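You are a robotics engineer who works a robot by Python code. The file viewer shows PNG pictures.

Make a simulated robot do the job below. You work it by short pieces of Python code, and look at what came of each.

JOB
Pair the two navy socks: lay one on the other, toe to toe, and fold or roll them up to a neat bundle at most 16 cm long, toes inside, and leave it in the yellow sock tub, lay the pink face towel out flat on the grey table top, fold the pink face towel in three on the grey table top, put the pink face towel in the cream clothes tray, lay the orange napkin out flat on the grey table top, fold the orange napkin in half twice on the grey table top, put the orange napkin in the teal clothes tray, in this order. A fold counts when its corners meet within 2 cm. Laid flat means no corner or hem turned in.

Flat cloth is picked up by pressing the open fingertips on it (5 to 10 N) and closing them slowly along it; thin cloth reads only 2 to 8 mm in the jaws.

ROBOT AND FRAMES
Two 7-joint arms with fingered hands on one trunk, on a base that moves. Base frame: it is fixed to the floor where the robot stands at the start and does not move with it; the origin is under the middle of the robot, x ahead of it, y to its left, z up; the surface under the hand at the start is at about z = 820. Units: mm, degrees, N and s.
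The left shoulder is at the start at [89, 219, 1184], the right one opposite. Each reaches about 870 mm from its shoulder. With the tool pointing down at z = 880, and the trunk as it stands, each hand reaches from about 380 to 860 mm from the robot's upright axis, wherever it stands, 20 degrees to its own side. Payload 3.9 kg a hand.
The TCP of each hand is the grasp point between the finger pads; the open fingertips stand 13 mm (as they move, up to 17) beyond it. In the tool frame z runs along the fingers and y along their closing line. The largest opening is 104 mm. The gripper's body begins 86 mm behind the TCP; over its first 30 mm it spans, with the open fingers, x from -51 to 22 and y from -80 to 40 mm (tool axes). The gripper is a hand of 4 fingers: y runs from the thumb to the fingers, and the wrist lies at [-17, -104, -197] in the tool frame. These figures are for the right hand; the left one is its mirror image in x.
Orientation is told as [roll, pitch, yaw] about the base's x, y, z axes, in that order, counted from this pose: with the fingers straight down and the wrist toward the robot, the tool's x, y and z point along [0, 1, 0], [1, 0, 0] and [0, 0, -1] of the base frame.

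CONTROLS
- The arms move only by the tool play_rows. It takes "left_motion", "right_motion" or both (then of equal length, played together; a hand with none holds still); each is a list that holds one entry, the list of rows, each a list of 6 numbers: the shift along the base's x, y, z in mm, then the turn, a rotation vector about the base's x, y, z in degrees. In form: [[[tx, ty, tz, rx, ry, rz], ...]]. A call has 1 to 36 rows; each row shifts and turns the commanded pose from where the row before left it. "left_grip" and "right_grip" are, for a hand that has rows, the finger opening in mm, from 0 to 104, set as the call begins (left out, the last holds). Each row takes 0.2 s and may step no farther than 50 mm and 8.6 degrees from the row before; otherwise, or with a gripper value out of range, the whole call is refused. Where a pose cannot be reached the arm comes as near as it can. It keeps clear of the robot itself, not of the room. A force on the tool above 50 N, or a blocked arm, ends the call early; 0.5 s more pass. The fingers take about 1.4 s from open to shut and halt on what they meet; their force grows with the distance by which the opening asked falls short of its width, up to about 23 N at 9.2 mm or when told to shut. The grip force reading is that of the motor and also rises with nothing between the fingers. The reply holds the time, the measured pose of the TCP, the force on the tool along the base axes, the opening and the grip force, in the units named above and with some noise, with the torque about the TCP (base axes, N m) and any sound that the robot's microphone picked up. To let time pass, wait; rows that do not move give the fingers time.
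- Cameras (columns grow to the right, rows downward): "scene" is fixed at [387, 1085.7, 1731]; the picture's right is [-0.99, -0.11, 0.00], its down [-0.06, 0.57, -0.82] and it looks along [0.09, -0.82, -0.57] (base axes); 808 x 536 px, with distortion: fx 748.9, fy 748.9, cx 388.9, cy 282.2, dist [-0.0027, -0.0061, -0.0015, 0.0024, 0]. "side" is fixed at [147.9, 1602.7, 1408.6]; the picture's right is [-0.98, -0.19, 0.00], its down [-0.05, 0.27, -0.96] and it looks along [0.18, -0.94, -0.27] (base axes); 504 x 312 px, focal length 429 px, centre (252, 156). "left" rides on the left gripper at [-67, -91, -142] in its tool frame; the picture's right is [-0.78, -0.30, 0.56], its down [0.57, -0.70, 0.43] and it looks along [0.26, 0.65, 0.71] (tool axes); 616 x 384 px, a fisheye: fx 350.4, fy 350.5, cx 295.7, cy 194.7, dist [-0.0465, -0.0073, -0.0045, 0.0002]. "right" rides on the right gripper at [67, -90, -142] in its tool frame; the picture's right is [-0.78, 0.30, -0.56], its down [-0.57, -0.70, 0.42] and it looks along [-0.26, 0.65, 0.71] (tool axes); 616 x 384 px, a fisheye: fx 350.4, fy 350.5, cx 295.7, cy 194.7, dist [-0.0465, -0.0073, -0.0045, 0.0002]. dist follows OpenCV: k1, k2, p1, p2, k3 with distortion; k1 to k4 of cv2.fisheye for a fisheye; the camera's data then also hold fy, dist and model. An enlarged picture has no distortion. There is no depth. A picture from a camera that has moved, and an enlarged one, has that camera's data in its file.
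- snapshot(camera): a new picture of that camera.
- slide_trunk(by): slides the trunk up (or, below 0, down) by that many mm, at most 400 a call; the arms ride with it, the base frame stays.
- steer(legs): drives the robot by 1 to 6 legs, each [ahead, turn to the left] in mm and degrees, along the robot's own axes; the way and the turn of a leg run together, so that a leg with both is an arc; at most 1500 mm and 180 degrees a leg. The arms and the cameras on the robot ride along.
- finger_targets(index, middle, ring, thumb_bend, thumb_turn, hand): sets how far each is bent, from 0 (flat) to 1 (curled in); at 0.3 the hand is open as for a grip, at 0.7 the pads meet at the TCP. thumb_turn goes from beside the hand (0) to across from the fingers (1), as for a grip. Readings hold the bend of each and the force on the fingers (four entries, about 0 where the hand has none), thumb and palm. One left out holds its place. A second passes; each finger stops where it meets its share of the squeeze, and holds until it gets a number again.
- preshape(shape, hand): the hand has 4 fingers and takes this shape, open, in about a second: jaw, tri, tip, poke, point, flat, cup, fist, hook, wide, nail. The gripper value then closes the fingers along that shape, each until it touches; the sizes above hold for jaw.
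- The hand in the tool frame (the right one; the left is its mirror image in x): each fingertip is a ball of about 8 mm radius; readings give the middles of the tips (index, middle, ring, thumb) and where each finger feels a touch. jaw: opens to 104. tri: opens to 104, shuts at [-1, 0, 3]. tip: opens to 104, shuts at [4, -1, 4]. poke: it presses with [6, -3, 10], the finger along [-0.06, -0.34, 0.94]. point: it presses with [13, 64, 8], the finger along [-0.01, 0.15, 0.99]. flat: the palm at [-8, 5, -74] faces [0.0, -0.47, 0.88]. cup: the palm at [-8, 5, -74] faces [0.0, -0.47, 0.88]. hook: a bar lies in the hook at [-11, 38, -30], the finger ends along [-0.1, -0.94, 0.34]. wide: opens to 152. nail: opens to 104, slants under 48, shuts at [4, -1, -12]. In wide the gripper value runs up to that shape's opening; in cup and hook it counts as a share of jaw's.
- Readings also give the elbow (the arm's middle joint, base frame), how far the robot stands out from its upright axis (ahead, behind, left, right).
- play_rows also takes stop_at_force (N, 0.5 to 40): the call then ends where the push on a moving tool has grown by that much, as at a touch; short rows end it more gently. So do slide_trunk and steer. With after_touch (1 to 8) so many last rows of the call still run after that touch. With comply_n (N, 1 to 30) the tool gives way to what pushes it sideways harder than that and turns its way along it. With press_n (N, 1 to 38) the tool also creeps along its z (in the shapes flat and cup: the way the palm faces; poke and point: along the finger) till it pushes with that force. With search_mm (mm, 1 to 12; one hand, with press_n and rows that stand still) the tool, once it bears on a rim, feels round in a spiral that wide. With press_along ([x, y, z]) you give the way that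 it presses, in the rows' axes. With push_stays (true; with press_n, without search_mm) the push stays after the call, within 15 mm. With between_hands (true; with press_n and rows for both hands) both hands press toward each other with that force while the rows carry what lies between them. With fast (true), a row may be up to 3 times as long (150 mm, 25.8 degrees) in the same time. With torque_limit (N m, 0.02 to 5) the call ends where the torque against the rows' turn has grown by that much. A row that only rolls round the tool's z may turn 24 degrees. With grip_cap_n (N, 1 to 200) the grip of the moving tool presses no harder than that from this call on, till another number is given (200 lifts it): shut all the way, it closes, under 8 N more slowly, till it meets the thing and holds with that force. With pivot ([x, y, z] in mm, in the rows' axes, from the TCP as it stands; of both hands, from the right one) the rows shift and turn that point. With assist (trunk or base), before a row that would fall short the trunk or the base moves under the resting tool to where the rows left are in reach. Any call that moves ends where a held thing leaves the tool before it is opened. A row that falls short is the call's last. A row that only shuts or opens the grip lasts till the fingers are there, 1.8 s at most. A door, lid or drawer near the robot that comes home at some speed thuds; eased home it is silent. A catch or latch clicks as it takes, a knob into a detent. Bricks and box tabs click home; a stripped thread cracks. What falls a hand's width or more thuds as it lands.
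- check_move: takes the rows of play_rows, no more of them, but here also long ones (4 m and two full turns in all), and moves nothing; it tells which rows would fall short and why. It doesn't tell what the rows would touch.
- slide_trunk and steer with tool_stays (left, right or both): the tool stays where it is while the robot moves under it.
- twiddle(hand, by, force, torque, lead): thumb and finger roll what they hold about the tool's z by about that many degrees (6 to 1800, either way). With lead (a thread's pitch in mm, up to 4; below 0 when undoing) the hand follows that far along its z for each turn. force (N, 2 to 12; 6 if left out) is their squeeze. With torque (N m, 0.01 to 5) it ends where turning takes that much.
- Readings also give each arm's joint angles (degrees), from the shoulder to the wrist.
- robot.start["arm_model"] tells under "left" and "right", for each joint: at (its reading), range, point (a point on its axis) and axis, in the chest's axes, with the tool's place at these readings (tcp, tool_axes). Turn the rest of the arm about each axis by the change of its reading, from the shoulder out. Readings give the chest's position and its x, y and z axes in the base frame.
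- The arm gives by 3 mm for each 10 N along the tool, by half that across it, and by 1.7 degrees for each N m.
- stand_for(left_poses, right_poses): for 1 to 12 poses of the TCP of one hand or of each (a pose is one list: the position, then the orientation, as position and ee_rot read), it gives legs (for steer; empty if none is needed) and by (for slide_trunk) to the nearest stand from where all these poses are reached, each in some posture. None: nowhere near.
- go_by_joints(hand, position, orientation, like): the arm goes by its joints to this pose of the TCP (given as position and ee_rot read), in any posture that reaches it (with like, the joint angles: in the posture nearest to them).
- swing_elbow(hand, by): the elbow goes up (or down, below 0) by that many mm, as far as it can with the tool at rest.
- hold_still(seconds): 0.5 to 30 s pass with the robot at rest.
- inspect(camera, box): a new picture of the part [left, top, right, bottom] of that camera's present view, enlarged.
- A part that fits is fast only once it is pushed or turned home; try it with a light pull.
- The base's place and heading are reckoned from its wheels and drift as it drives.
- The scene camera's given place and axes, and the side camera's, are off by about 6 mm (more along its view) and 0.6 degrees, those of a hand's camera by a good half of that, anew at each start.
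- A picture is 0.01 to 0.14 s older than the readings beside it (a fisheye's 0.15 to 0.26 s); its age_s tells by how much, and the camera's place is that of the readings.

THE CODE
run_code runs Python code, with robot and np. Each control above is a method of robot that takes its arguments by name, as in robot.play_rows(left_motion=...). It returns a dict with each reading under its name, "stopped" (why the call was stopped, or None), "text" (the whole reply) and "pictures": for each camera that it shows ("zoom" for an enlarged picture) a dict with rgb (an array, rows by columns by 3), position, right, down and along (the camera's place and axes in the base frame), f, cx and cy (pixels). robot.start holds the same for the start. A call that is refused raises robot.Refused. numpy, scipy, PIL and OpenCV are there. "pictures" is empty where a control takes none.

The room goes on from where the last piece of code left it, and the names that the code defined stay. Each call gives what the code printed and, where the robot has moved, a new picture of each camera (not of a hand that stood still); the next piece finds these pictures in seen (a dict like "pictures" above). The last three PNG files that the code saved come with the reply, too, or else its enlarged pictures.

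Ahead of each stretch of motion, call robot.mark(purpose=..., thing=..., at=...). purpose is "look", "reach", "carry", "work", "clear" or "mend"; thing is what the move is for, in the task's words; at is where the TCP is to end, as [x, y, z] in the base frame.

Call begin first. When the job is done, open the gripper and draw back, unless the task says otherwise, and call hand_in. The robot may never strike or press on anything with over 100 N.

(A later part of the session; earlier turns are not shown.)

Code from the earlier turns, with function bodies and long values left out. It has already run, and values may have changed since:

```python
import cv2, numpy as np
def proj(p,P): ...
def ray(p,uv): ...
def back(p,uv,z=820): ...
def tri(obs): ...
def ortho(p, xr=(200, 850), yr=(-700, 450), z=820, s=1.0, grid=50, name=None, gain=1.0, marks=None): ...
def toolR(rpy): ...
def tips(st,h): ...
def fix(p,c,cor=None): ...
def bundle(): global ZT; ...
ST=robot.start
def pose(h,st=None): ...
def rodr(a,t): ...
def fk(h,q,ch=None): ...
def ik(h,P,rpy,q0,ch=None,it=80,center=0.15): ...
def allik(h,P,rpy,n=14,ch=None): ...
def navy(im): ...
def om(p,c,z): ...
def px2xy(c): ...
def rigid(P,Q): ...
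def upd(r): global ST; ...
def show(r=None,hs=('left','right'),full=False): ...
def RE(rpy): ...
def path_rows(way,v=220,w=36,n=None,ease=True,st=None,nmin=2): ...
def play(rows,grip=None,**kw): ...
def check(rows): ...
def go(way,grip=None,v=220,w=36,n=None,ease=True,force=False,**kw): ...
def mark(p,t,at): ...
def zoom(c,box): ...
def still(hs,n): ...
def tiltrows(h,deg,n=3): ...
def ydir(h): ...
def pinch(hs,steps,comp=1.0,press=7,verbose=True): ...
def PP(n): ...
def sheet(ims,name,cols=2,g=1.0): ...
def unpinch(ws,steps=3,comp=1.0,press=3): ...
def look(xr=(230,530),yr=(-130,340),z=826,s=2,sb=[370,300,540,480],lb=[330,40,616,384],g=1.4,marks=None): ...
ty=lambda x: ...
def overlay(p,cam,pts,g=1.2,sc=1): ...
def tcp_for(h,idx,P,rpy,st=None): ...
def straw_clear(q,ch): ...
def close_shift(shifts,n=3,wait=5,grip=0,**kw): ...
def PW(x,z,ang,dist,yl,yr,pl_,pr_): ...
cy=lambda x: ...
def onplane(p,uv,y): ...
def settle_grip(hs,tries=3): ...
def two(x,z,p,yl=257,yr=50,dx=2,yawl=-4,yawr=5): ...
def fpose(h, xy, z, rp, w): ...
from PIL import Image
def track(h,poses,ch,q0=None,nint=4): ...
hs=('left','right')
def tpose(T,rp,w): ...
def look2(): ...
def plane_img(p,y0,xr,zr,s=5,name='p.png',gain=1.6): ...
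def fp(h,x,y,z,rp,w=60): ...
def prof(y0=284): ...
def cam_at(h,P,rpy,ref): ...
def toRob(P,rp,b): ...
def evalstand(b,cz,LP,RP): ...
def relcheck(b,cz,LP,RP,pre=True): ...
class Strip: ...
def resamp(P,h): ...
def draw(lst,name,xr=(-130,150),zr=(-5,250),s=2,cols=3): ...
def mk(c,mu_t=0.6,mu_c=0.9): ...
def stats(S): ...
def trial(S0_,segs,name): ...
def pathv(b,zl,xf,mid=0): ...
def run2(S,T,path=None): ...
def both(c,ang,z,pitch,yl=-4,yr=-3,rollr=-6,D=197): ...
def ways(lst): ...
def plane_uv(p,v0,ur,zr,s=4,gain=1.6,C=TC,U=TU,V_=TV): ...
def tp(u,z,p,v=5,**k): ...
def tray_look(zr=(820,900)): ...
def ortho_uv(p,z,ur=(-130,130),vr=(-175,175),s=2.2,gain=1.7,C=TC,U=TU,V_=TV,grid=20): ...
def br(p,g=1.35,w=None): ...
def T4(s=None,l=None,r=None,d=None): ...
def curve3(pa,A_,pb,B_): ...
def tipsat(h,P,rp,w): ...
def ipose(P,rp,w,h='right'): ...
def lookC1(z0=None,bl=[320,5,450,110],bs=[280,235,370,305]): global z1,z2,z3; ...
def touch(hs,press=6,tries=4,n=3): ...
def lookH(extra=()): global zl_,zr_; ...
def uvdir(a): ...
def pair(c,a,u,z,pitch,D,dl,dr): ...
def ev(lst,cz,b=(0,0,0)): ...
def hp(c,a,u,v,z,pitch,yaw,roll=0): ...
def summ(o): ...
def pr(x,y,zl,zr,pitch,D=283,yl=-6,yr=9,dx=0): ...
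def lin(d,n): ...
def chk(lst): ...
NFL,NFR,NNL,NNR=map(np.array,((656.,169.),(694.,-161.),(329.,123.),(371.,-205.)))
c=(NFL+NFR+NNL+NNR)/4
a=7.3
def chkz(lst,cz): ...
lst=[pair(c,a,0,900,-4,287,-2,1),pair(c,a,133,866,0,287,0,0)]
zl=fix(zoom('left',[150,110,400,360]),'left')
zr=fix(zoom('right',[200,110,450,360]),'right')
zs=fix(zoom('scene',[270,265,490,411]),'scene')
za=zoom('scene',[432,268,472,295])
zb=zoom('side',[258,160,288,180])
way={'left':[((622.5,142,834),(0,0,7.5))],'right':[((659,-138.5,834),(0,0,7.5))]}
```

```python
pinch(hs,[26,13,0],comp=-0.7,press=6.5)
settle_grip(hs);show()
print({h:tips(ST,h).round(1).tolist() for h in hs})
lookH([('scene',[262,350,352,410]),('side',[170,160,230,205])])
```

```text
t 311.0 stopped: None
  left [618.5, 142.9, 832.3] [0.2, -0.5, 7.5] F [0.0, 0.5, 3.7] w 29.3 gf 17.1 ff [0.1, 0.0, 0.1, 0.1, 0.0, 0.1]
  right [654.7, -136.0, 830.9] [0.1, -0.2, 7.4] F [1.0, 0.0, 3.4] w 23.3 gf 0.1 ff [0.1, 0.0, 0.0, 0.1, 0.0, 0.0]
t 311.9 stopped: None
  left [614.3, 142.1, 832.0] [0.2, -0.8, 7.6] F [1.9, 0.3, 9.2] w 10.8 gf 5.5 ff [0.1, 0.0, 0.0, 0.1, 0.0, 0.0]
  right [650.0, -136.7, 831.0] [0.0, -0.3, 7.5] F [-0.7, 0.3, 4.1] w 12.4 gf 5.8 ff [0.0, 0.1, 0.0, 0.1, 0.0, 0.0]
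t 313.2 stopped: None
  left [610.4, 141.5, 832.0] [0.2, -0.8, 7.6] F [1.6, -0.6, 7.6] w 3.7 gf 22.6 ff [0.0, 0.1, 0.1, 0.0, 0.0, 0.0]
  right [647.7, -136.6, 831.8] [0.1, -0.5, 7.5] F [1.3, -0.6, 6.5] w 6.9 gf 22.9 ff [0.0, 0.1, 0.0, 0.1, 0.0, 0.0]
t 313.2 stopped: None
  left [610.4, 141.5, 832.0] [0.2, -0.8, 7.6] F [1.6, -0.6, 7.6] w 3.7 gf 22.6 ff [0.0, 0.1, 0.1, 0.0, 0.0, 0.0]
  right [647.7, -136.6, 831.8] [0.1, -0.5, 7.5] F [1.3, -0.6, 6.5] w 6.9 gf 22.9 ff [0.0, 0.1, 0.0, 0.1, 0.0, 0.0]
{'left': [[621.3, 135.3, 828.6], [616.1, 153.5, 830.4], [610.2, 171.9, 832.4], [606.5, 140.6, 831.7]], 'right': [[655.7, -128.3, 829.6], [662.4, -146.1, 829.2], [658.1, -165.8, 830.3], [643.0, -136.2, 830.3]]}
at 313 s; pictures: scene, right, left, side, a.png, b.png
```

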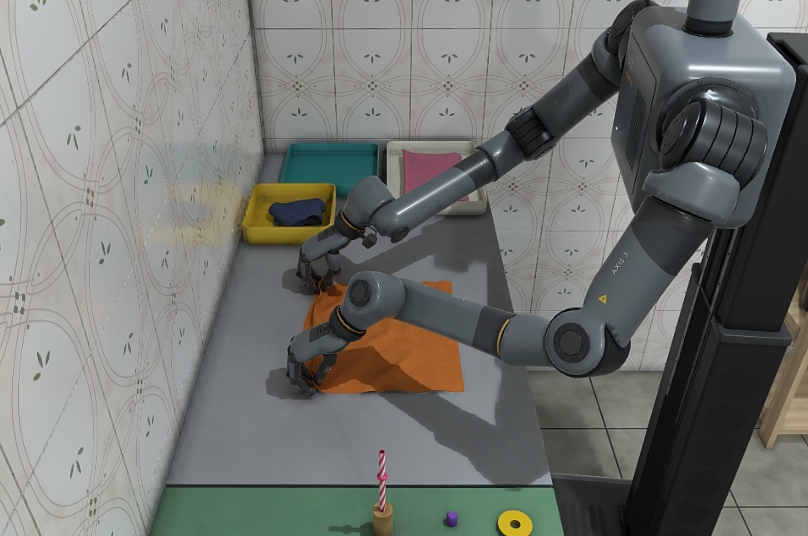

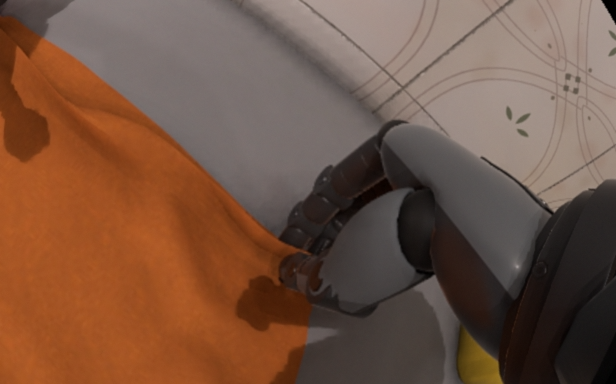

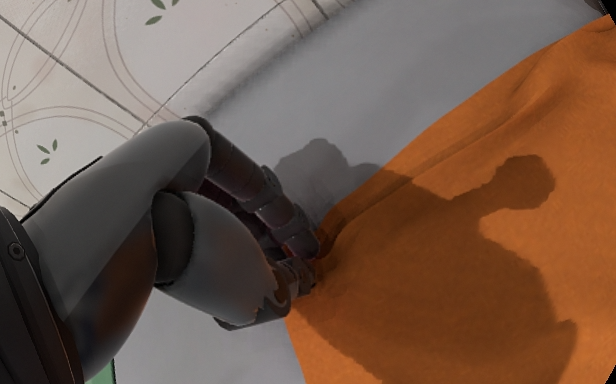

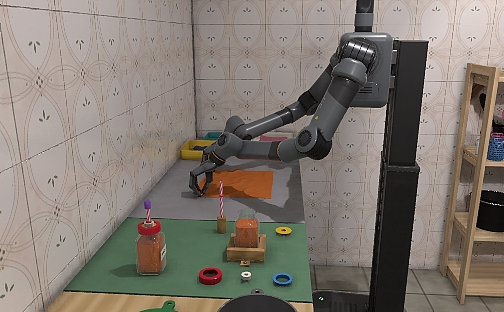

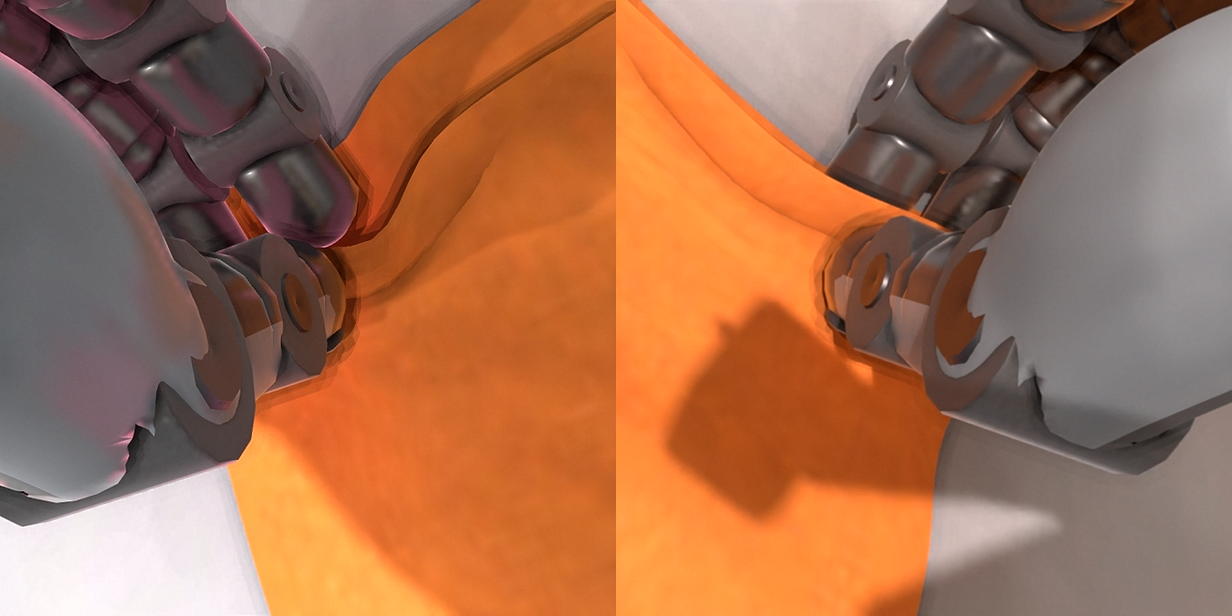

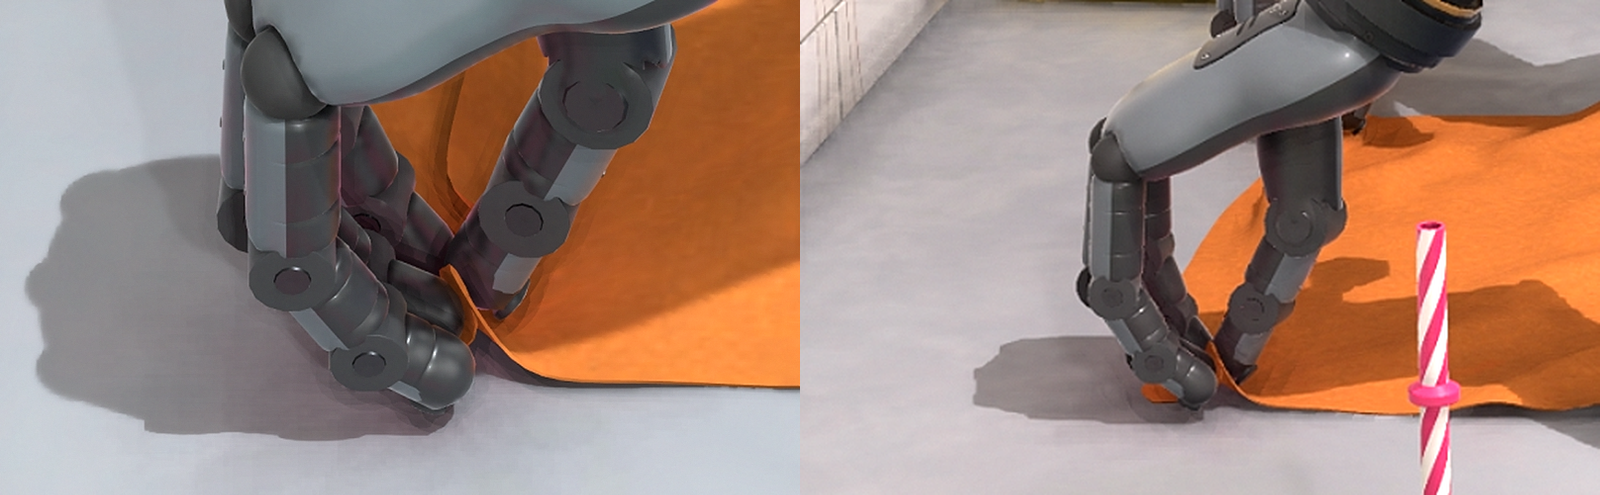

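```python
U,V=uvdir(a)
PL=np.array(ST['left_position'][:2]);PR=np.array(ST['right_position'][:2]);P0=(PL+PR)/2;print(P0,np.linalg.norm(PL-PR),np.degrees(np.arctan2(PR[0]-PL[0],PL[1]-PR[1])))
mark('work','orange napkin',np.r_[P0-U*40,890])
lst=[pair(P0,7.6,-6,852,-1,280,0,0),pair(P0,7.6,-40,892,-3,280,0,0)]
go(ways(lst),v=110);show()
lookH([('scene',[262,320,392,410]),('side',[170,150,250,205])])
```

```text
[629.    2.5] 280.5902706795088 7.639172709474845
t 314.9 stopped: None
  left [568.6, 136.7, 887.6] [0.3, -2.2, 7.4] F [0.0, -0.3, -0.5] w 3.2 gf 23.3 ff [0.0, 0.0, 0.0, 0.0, 0.0, 0.0]
  right [607.3, -142.8, 888.1] [0.0, -2.7, 7.4] F [-0.6, 0.2, -0.2] w 5.1 gf 23.1 ff [0.0, 0.0, 0.0, 0.1, 0.0, 0.0]
at 315 s; pictures: scene, right, left, side, a.png, b.png
```

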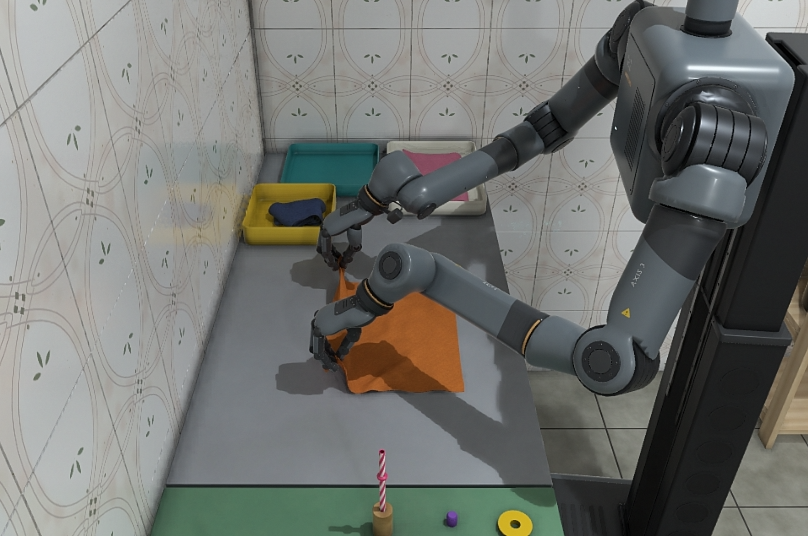

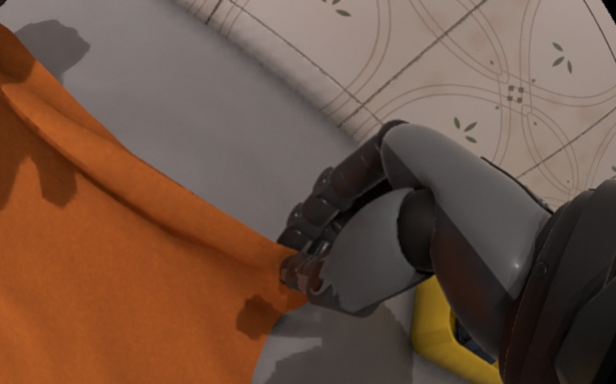

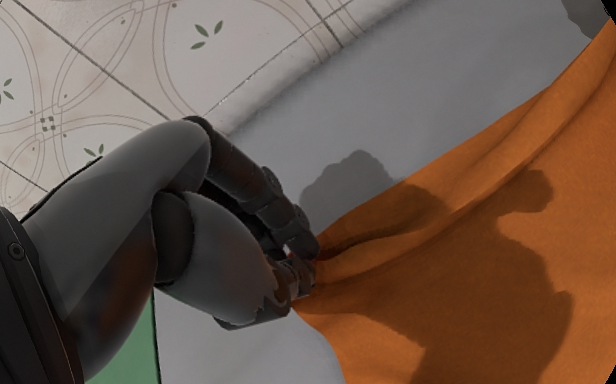

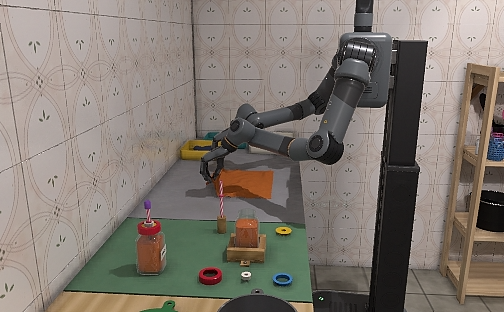

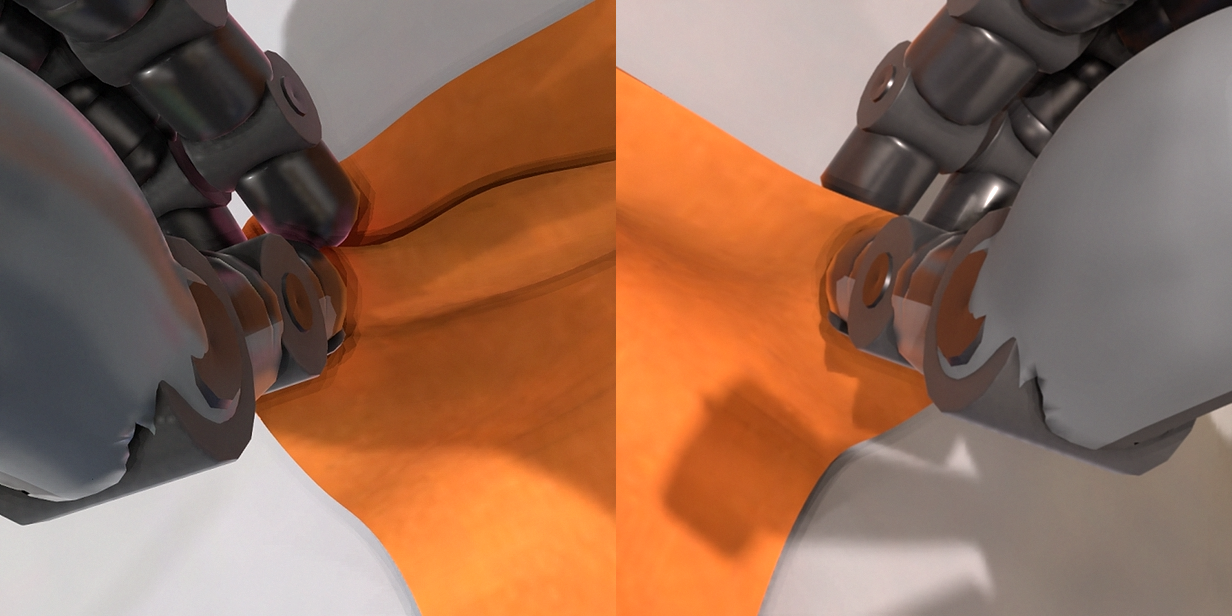

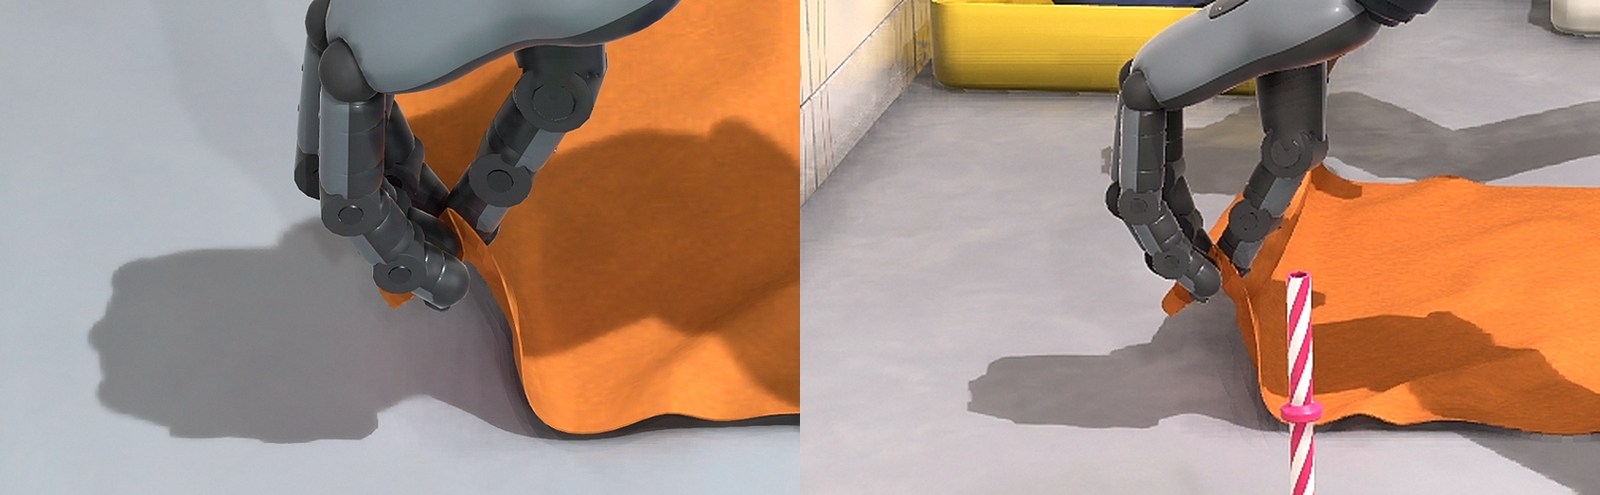

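```python
zs=fix(zoom('scene',[300,265,490,411]),'scene');ortho(zs,(320,620),(-240,200),821,2.4,20,'a.png',1.4)
za=fix(zoom('scene',[305,335,385,400]),'scene'); zb=fix(zoom('side',[190,160,250,200]),'side')
Image.fromarray(np.hstack([plane_img(za,160,(500,620),(810,920),6,gain=1.7),plane_img(zb,160,(500,620),(810,920),6,gain=1.5)])).save('b.png')
za=zoom('scene',[315,235,375,290]);Image.fromarray(br(za,1.7,800)).save('c.png')
```

```text
at 315 s; pictures: a.png, b.png, c.png
```

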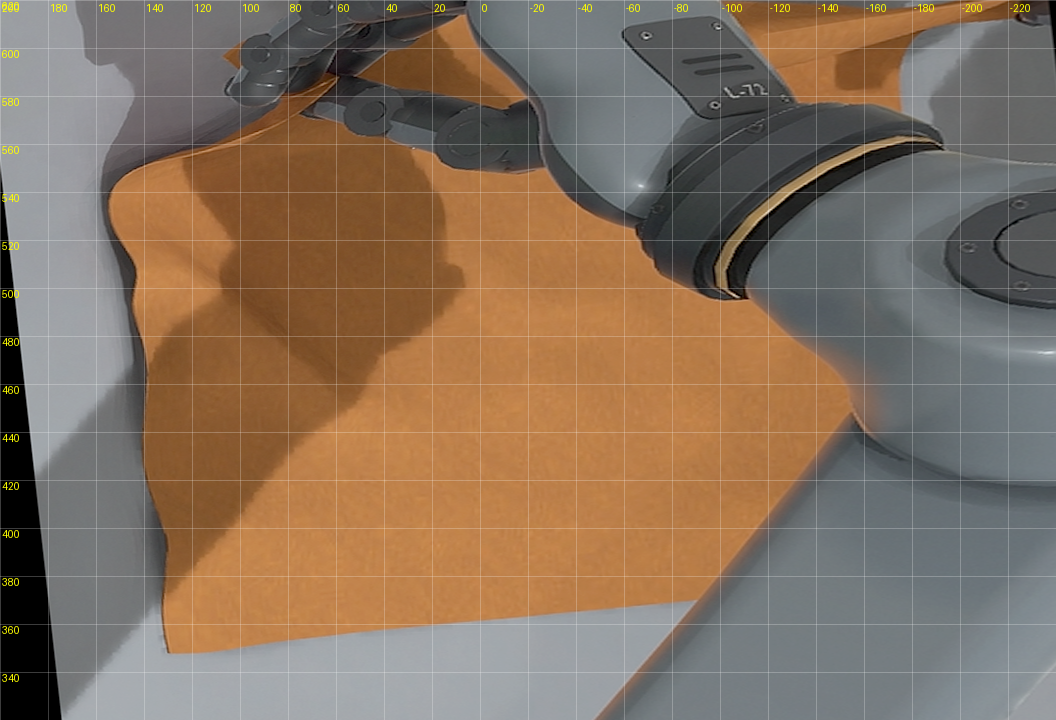

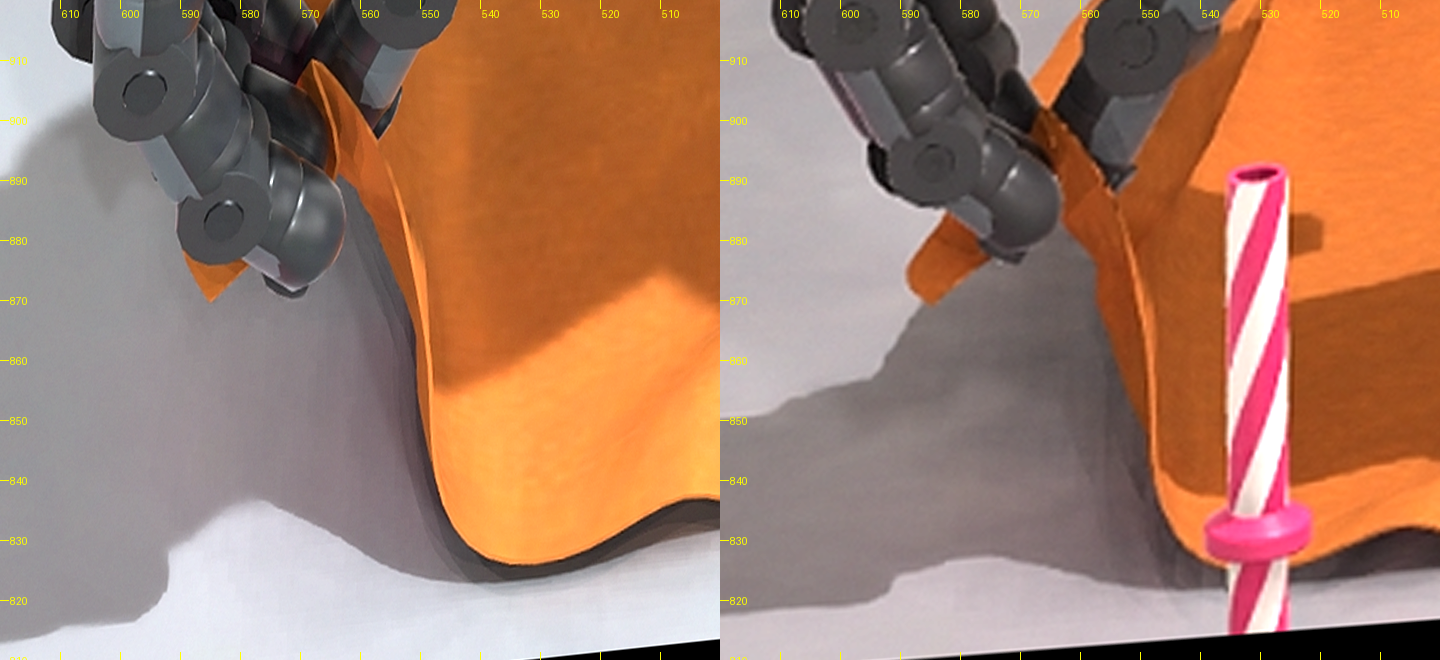

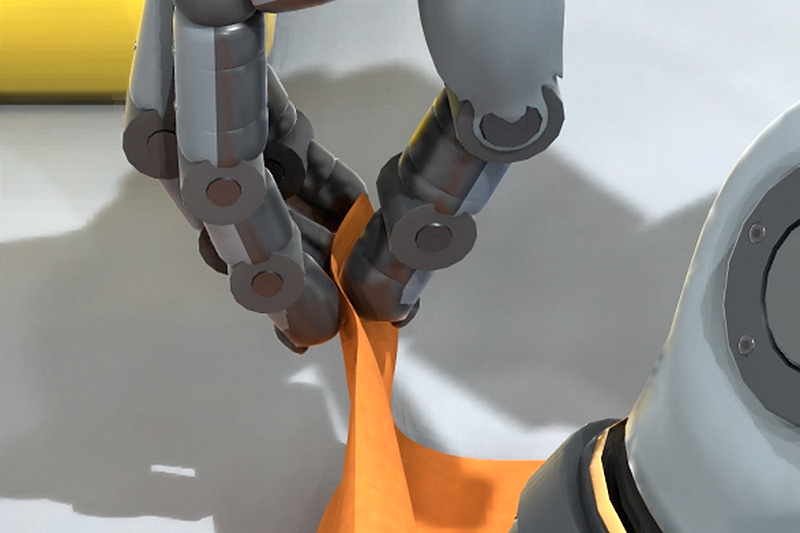

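```python
Nc=np.array([364.5,-35.]);a=6.0
def pr2(u,v,z,pitch,D=281,du=0,a_=None):
    L,R=pair(Nc+uvdir(a)[1]*v,a,u,z,pitch,D,1,1);U=uvdir(a)[0]
    return (L[0]+np.r_[U*du,0],L[1]),(R[0]-np.r_[U*du,0],R[1])
lst=[pr2(200,7,935,-5,du=-3),pr2(160,5,953,-8,du=-1),pr2(105,3,922,-14),pr2(64,1.5,866,-20)]
mark('work','orange napkin',(lst[-1][0][0]+lst[-1][1][0])/2)
go(ways(lst),v=120);show(full=True)
zs=fix(zoom('scene',[330,255,490,411]),'scene');ortho(zs,(320,620),(-240,200),821,2.4,20,'c.png',1.4)
za=fix(zoom('scene',[350,340,475,410]),'scene'); zb=fix(zoom('side',[215,160,285,205]),'side')
Image.fromarray(np.vstack([plane_img(za,137,(335,545),(810,890),6,gain=1.7),plane_img(zb,137,(335,545),(810,890),6,gain=1.5)])).save('b.png')
lookH()
```

```text
t 318.4 stopped: None
  left [412.8, 112.5, 866.7] [-0.1, -20.2, 7.1] F [-0.5, -0.8, 0.7] w 3.3 gf 23.1 ff [0.0, 0.0, 0.1, 0.1, 0.0, 0.0]
     q [-16.1, 29.5, -49.8, 108.1, -53.4, -53.8, 84.6] elbow [1.2, 340.3, 1080.0] tips [[-8.1, 9.1, 2.8], [11.1, 7.2, 1.7], [29.5, 2.6, -0.5], [-0.4, -4.0, 0.2]]
  right [441.5, -167.9, 865.4] [-0.4, -20.0, 7.1] F [0.4, 1.3, -0.4] w 3.9 gf 23.2 ff [0.0, 0.1, 0.1, 0.0, 0.0, 0.0]
     q [-18.6, 35.9, -38.3, 109.4, -40.4, -32.7, 69.9] elbow [-4.6, -377.8, 1097.7] tips [[7.4, 10.0, 4.2], [-11.4, 9.4, 3.3], [-30.6, 5.1, 1.0], [0.3, -4.1, 1.0]]
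at 319 s; pictures: scene, right, left, side, c.png, b.png, a.png
```

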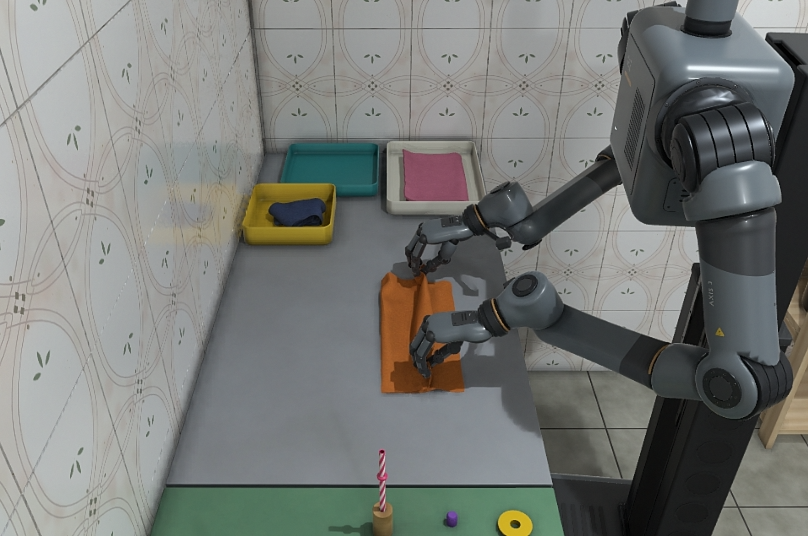

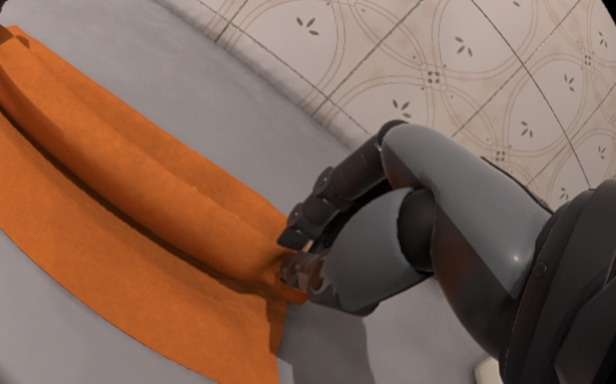

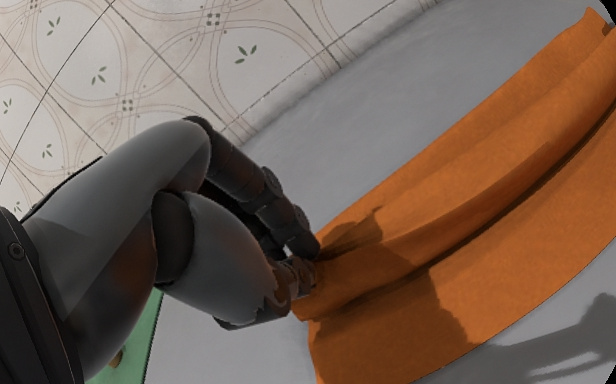

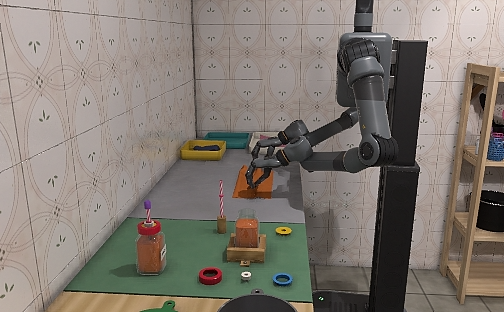

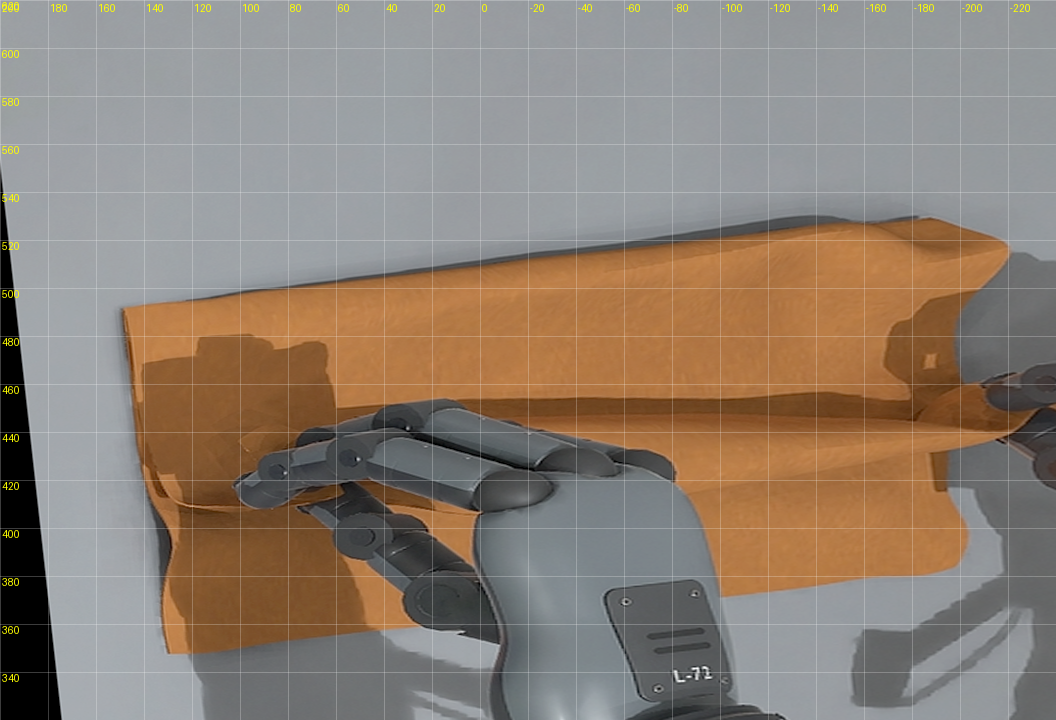

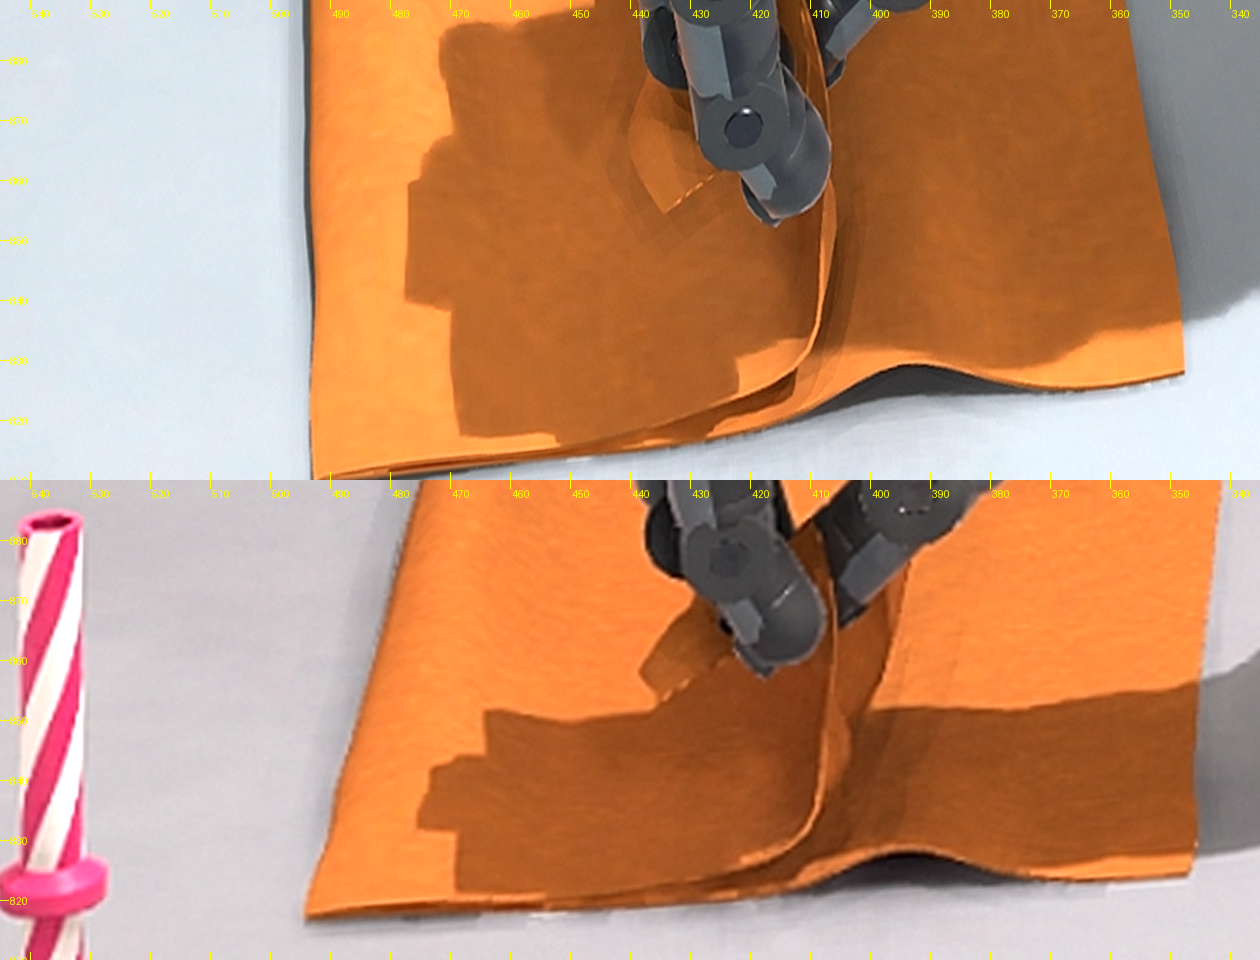

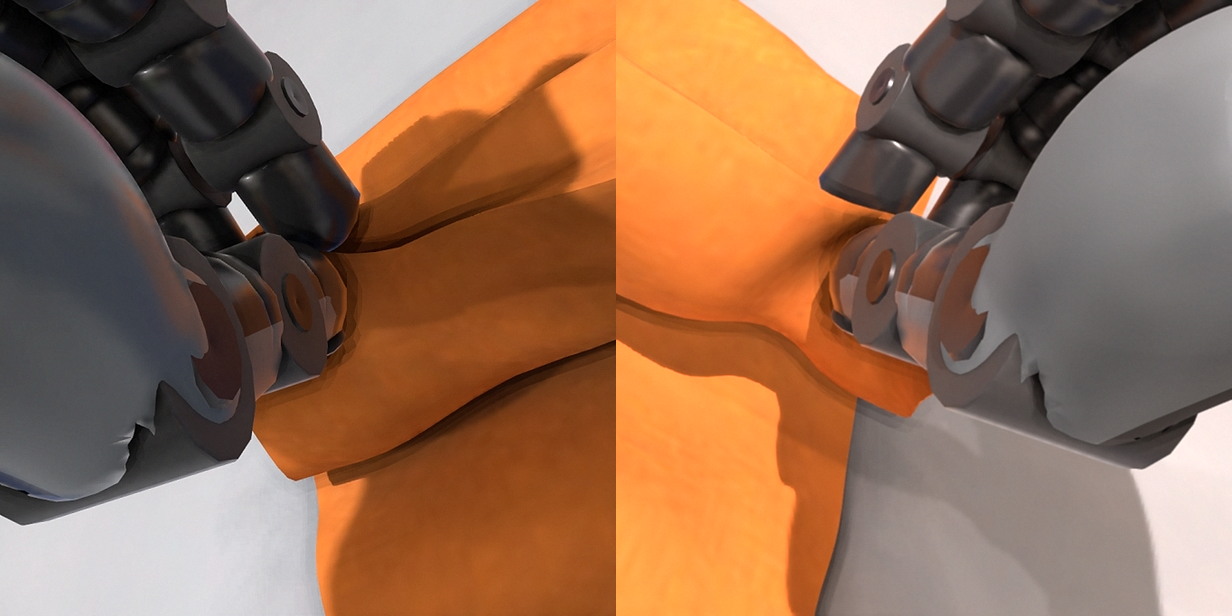

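```python
lst=[pr2(92,3,916,-14),pr2(147,5,940,-8,du=-1),pr2(193,7,917,-5,du=-3)]
mark('mend','orange napkin',(lst[-1][0][0]+lst[-1][1][0])/2)
go(ways(lst),v=130);show()
zs=fix(zoom('scene',[310,255,490,411]),'scene');ortho(zs,(320,620),(-240,200),821,2.4,20,'c.png',1.4)
za=fix(zoom('scene',[325,330,475,410]),'scene'); zb=fix(zoom('side',[200,155,285,205]),'side')
Image.fromarray(np.vstack([plane_img(za,145,(335,585),(810,930),5,gain=1.7),plane_img(zb,145,(335,585),(810,930),5,gain=1.5)])).save('b.png')
```

```text
t 321.3 stopped: None
  left [537.4, 133.4, 917.2] [-0.1, -5.0, 6.9] F [-0.1, 0.2, 0.7] w 2.9 gf 23.3 ff [0.1, 0.1, 0.0, 0.1, 0.0, 0.0]
  right [574.5, -145.9, 918.1] [0.4, -4.9, 7.0] F [0.1, 1.1, -0.3] w 3.5 gf 22.5 ff [0.1, 0.0, 0.1, 0.1, 0.0, 0.0]
at 322 s; pictures: scene, right, left, side, c.png, b.png
```

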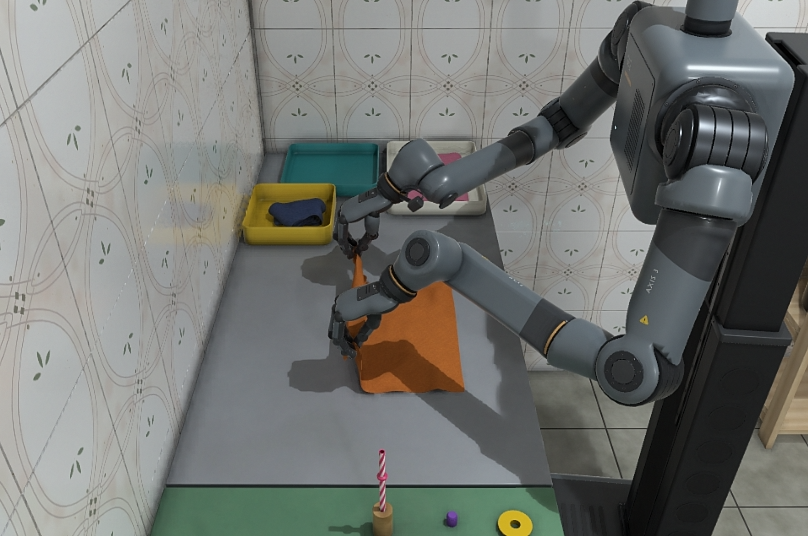

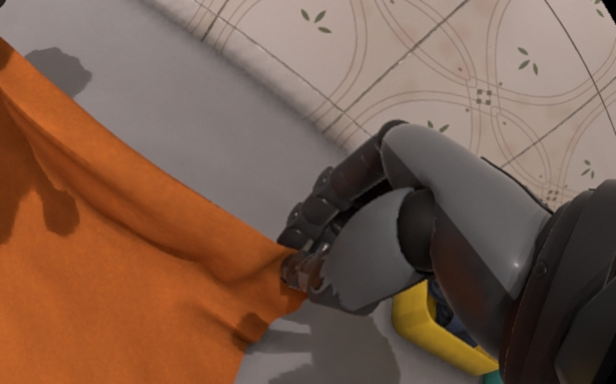

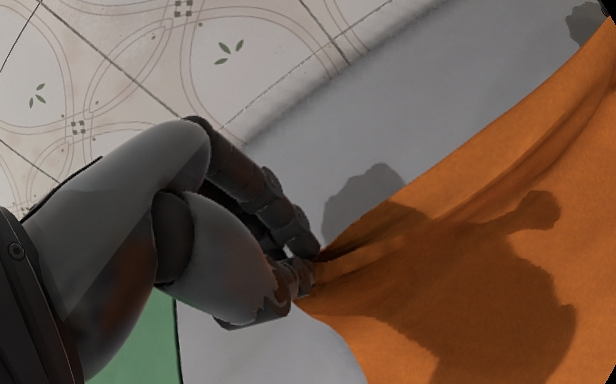

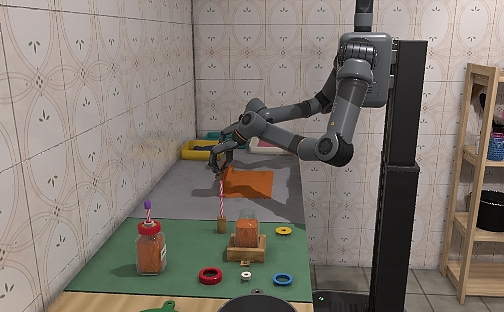

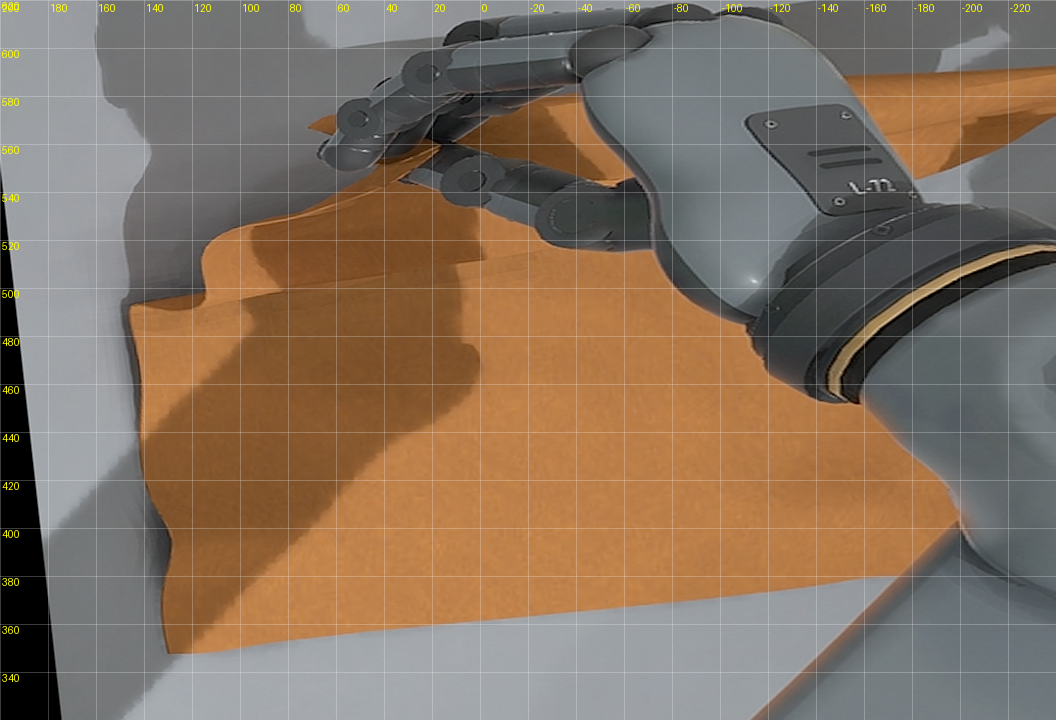

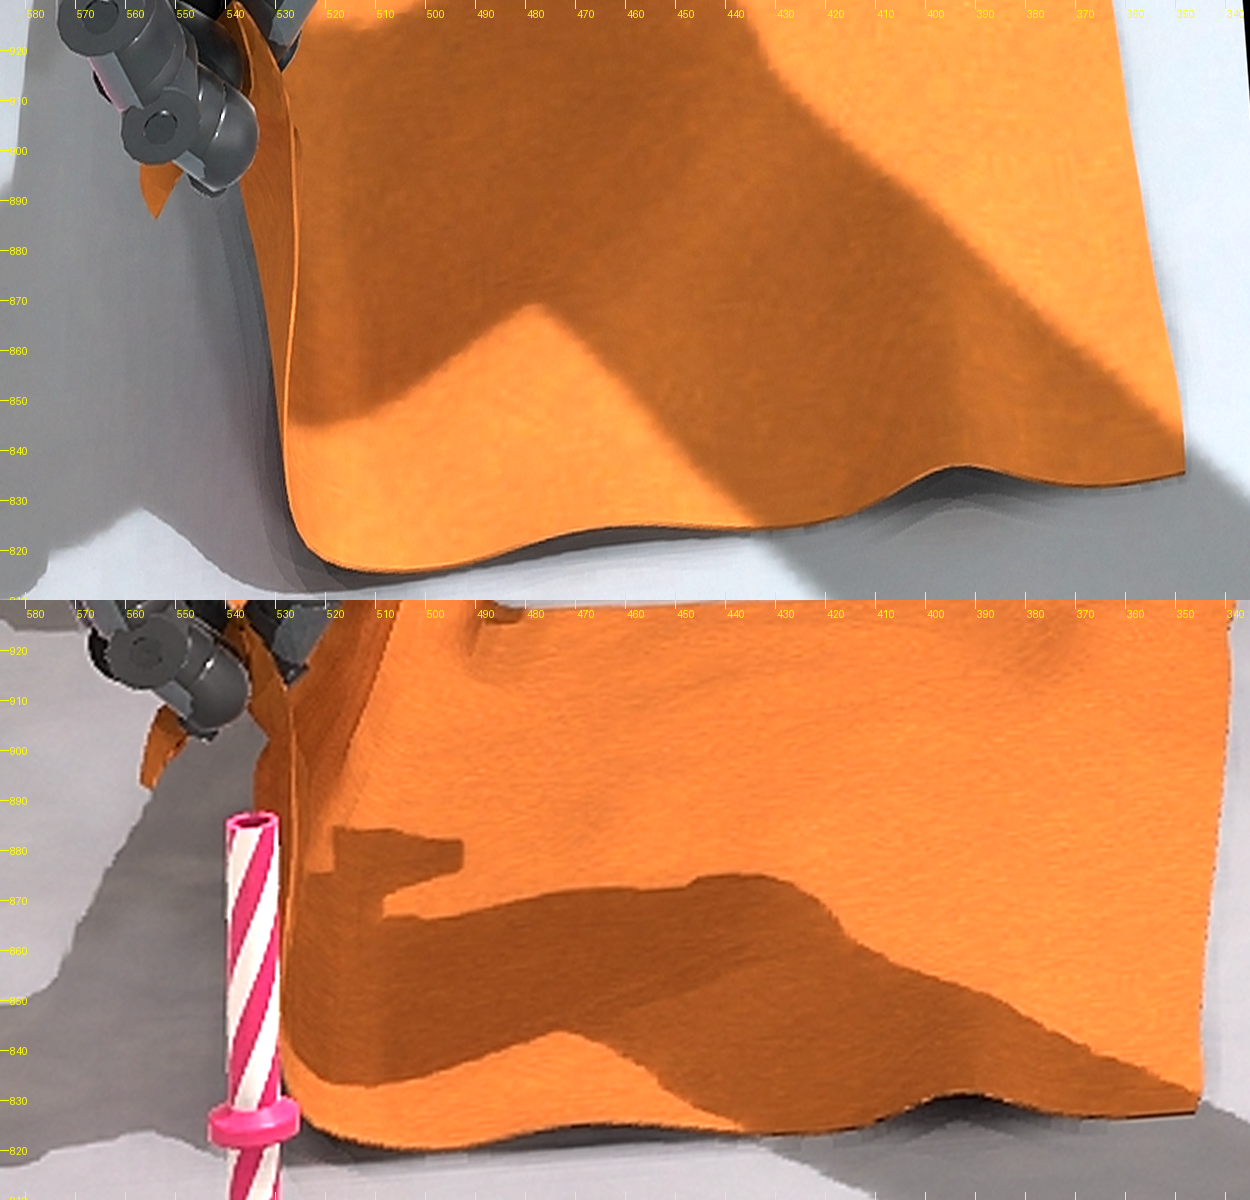

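```python
lst=[pr2(160,5,930,-8,du=-1),pr2(120,3,920,-13),pr2(84,2,892,-18)]
mark('work','orange napkin',(lst[-1][0][0]+lst[-1][1][0])/2)
go(ways(lst),v=110);show()
def lookF(y0=142):
    za=fix(zoom('scene',[345,335,475,410]),'scene'); zb=fix(zoom('side',[212,158,285,205]),'side')
    Image.fromarray(np.vstack([plane_img(za,y0,(335,545),(810,905),6,gain=1.7),plane_img(zb,y0,(335,545),(810,905),6,gain=1.5)])).save('b.png')
    zs=fix(zoom('scene',[330,255,490,411]),'scene');ortho(zs,(320,580),(-240,200),821,2.4,20,'c.png',1.4)
lookF()
```

```text
t 325.0 stopped: None
  left [435.0, 114.3, 891.3] [-0.1, -17.7, 6.9] F [-0.9, -0.6, 0.1] w 2.9 gf 22.8 ff [0.1, 0.0, 0.0, 0.0, 0.1, 0.1]
  right [462.2, -163.5, 892.2] [-0.2, -17.9, 7.0] F [-0.3, 0.5, 0.0] w 3.5 gf 22.9 ff [0.0, 0.0, 0.0, 0.0, 0.0, 0.1]
at 325 s; pictures: scene, right, left, side, b.png, c.png
```

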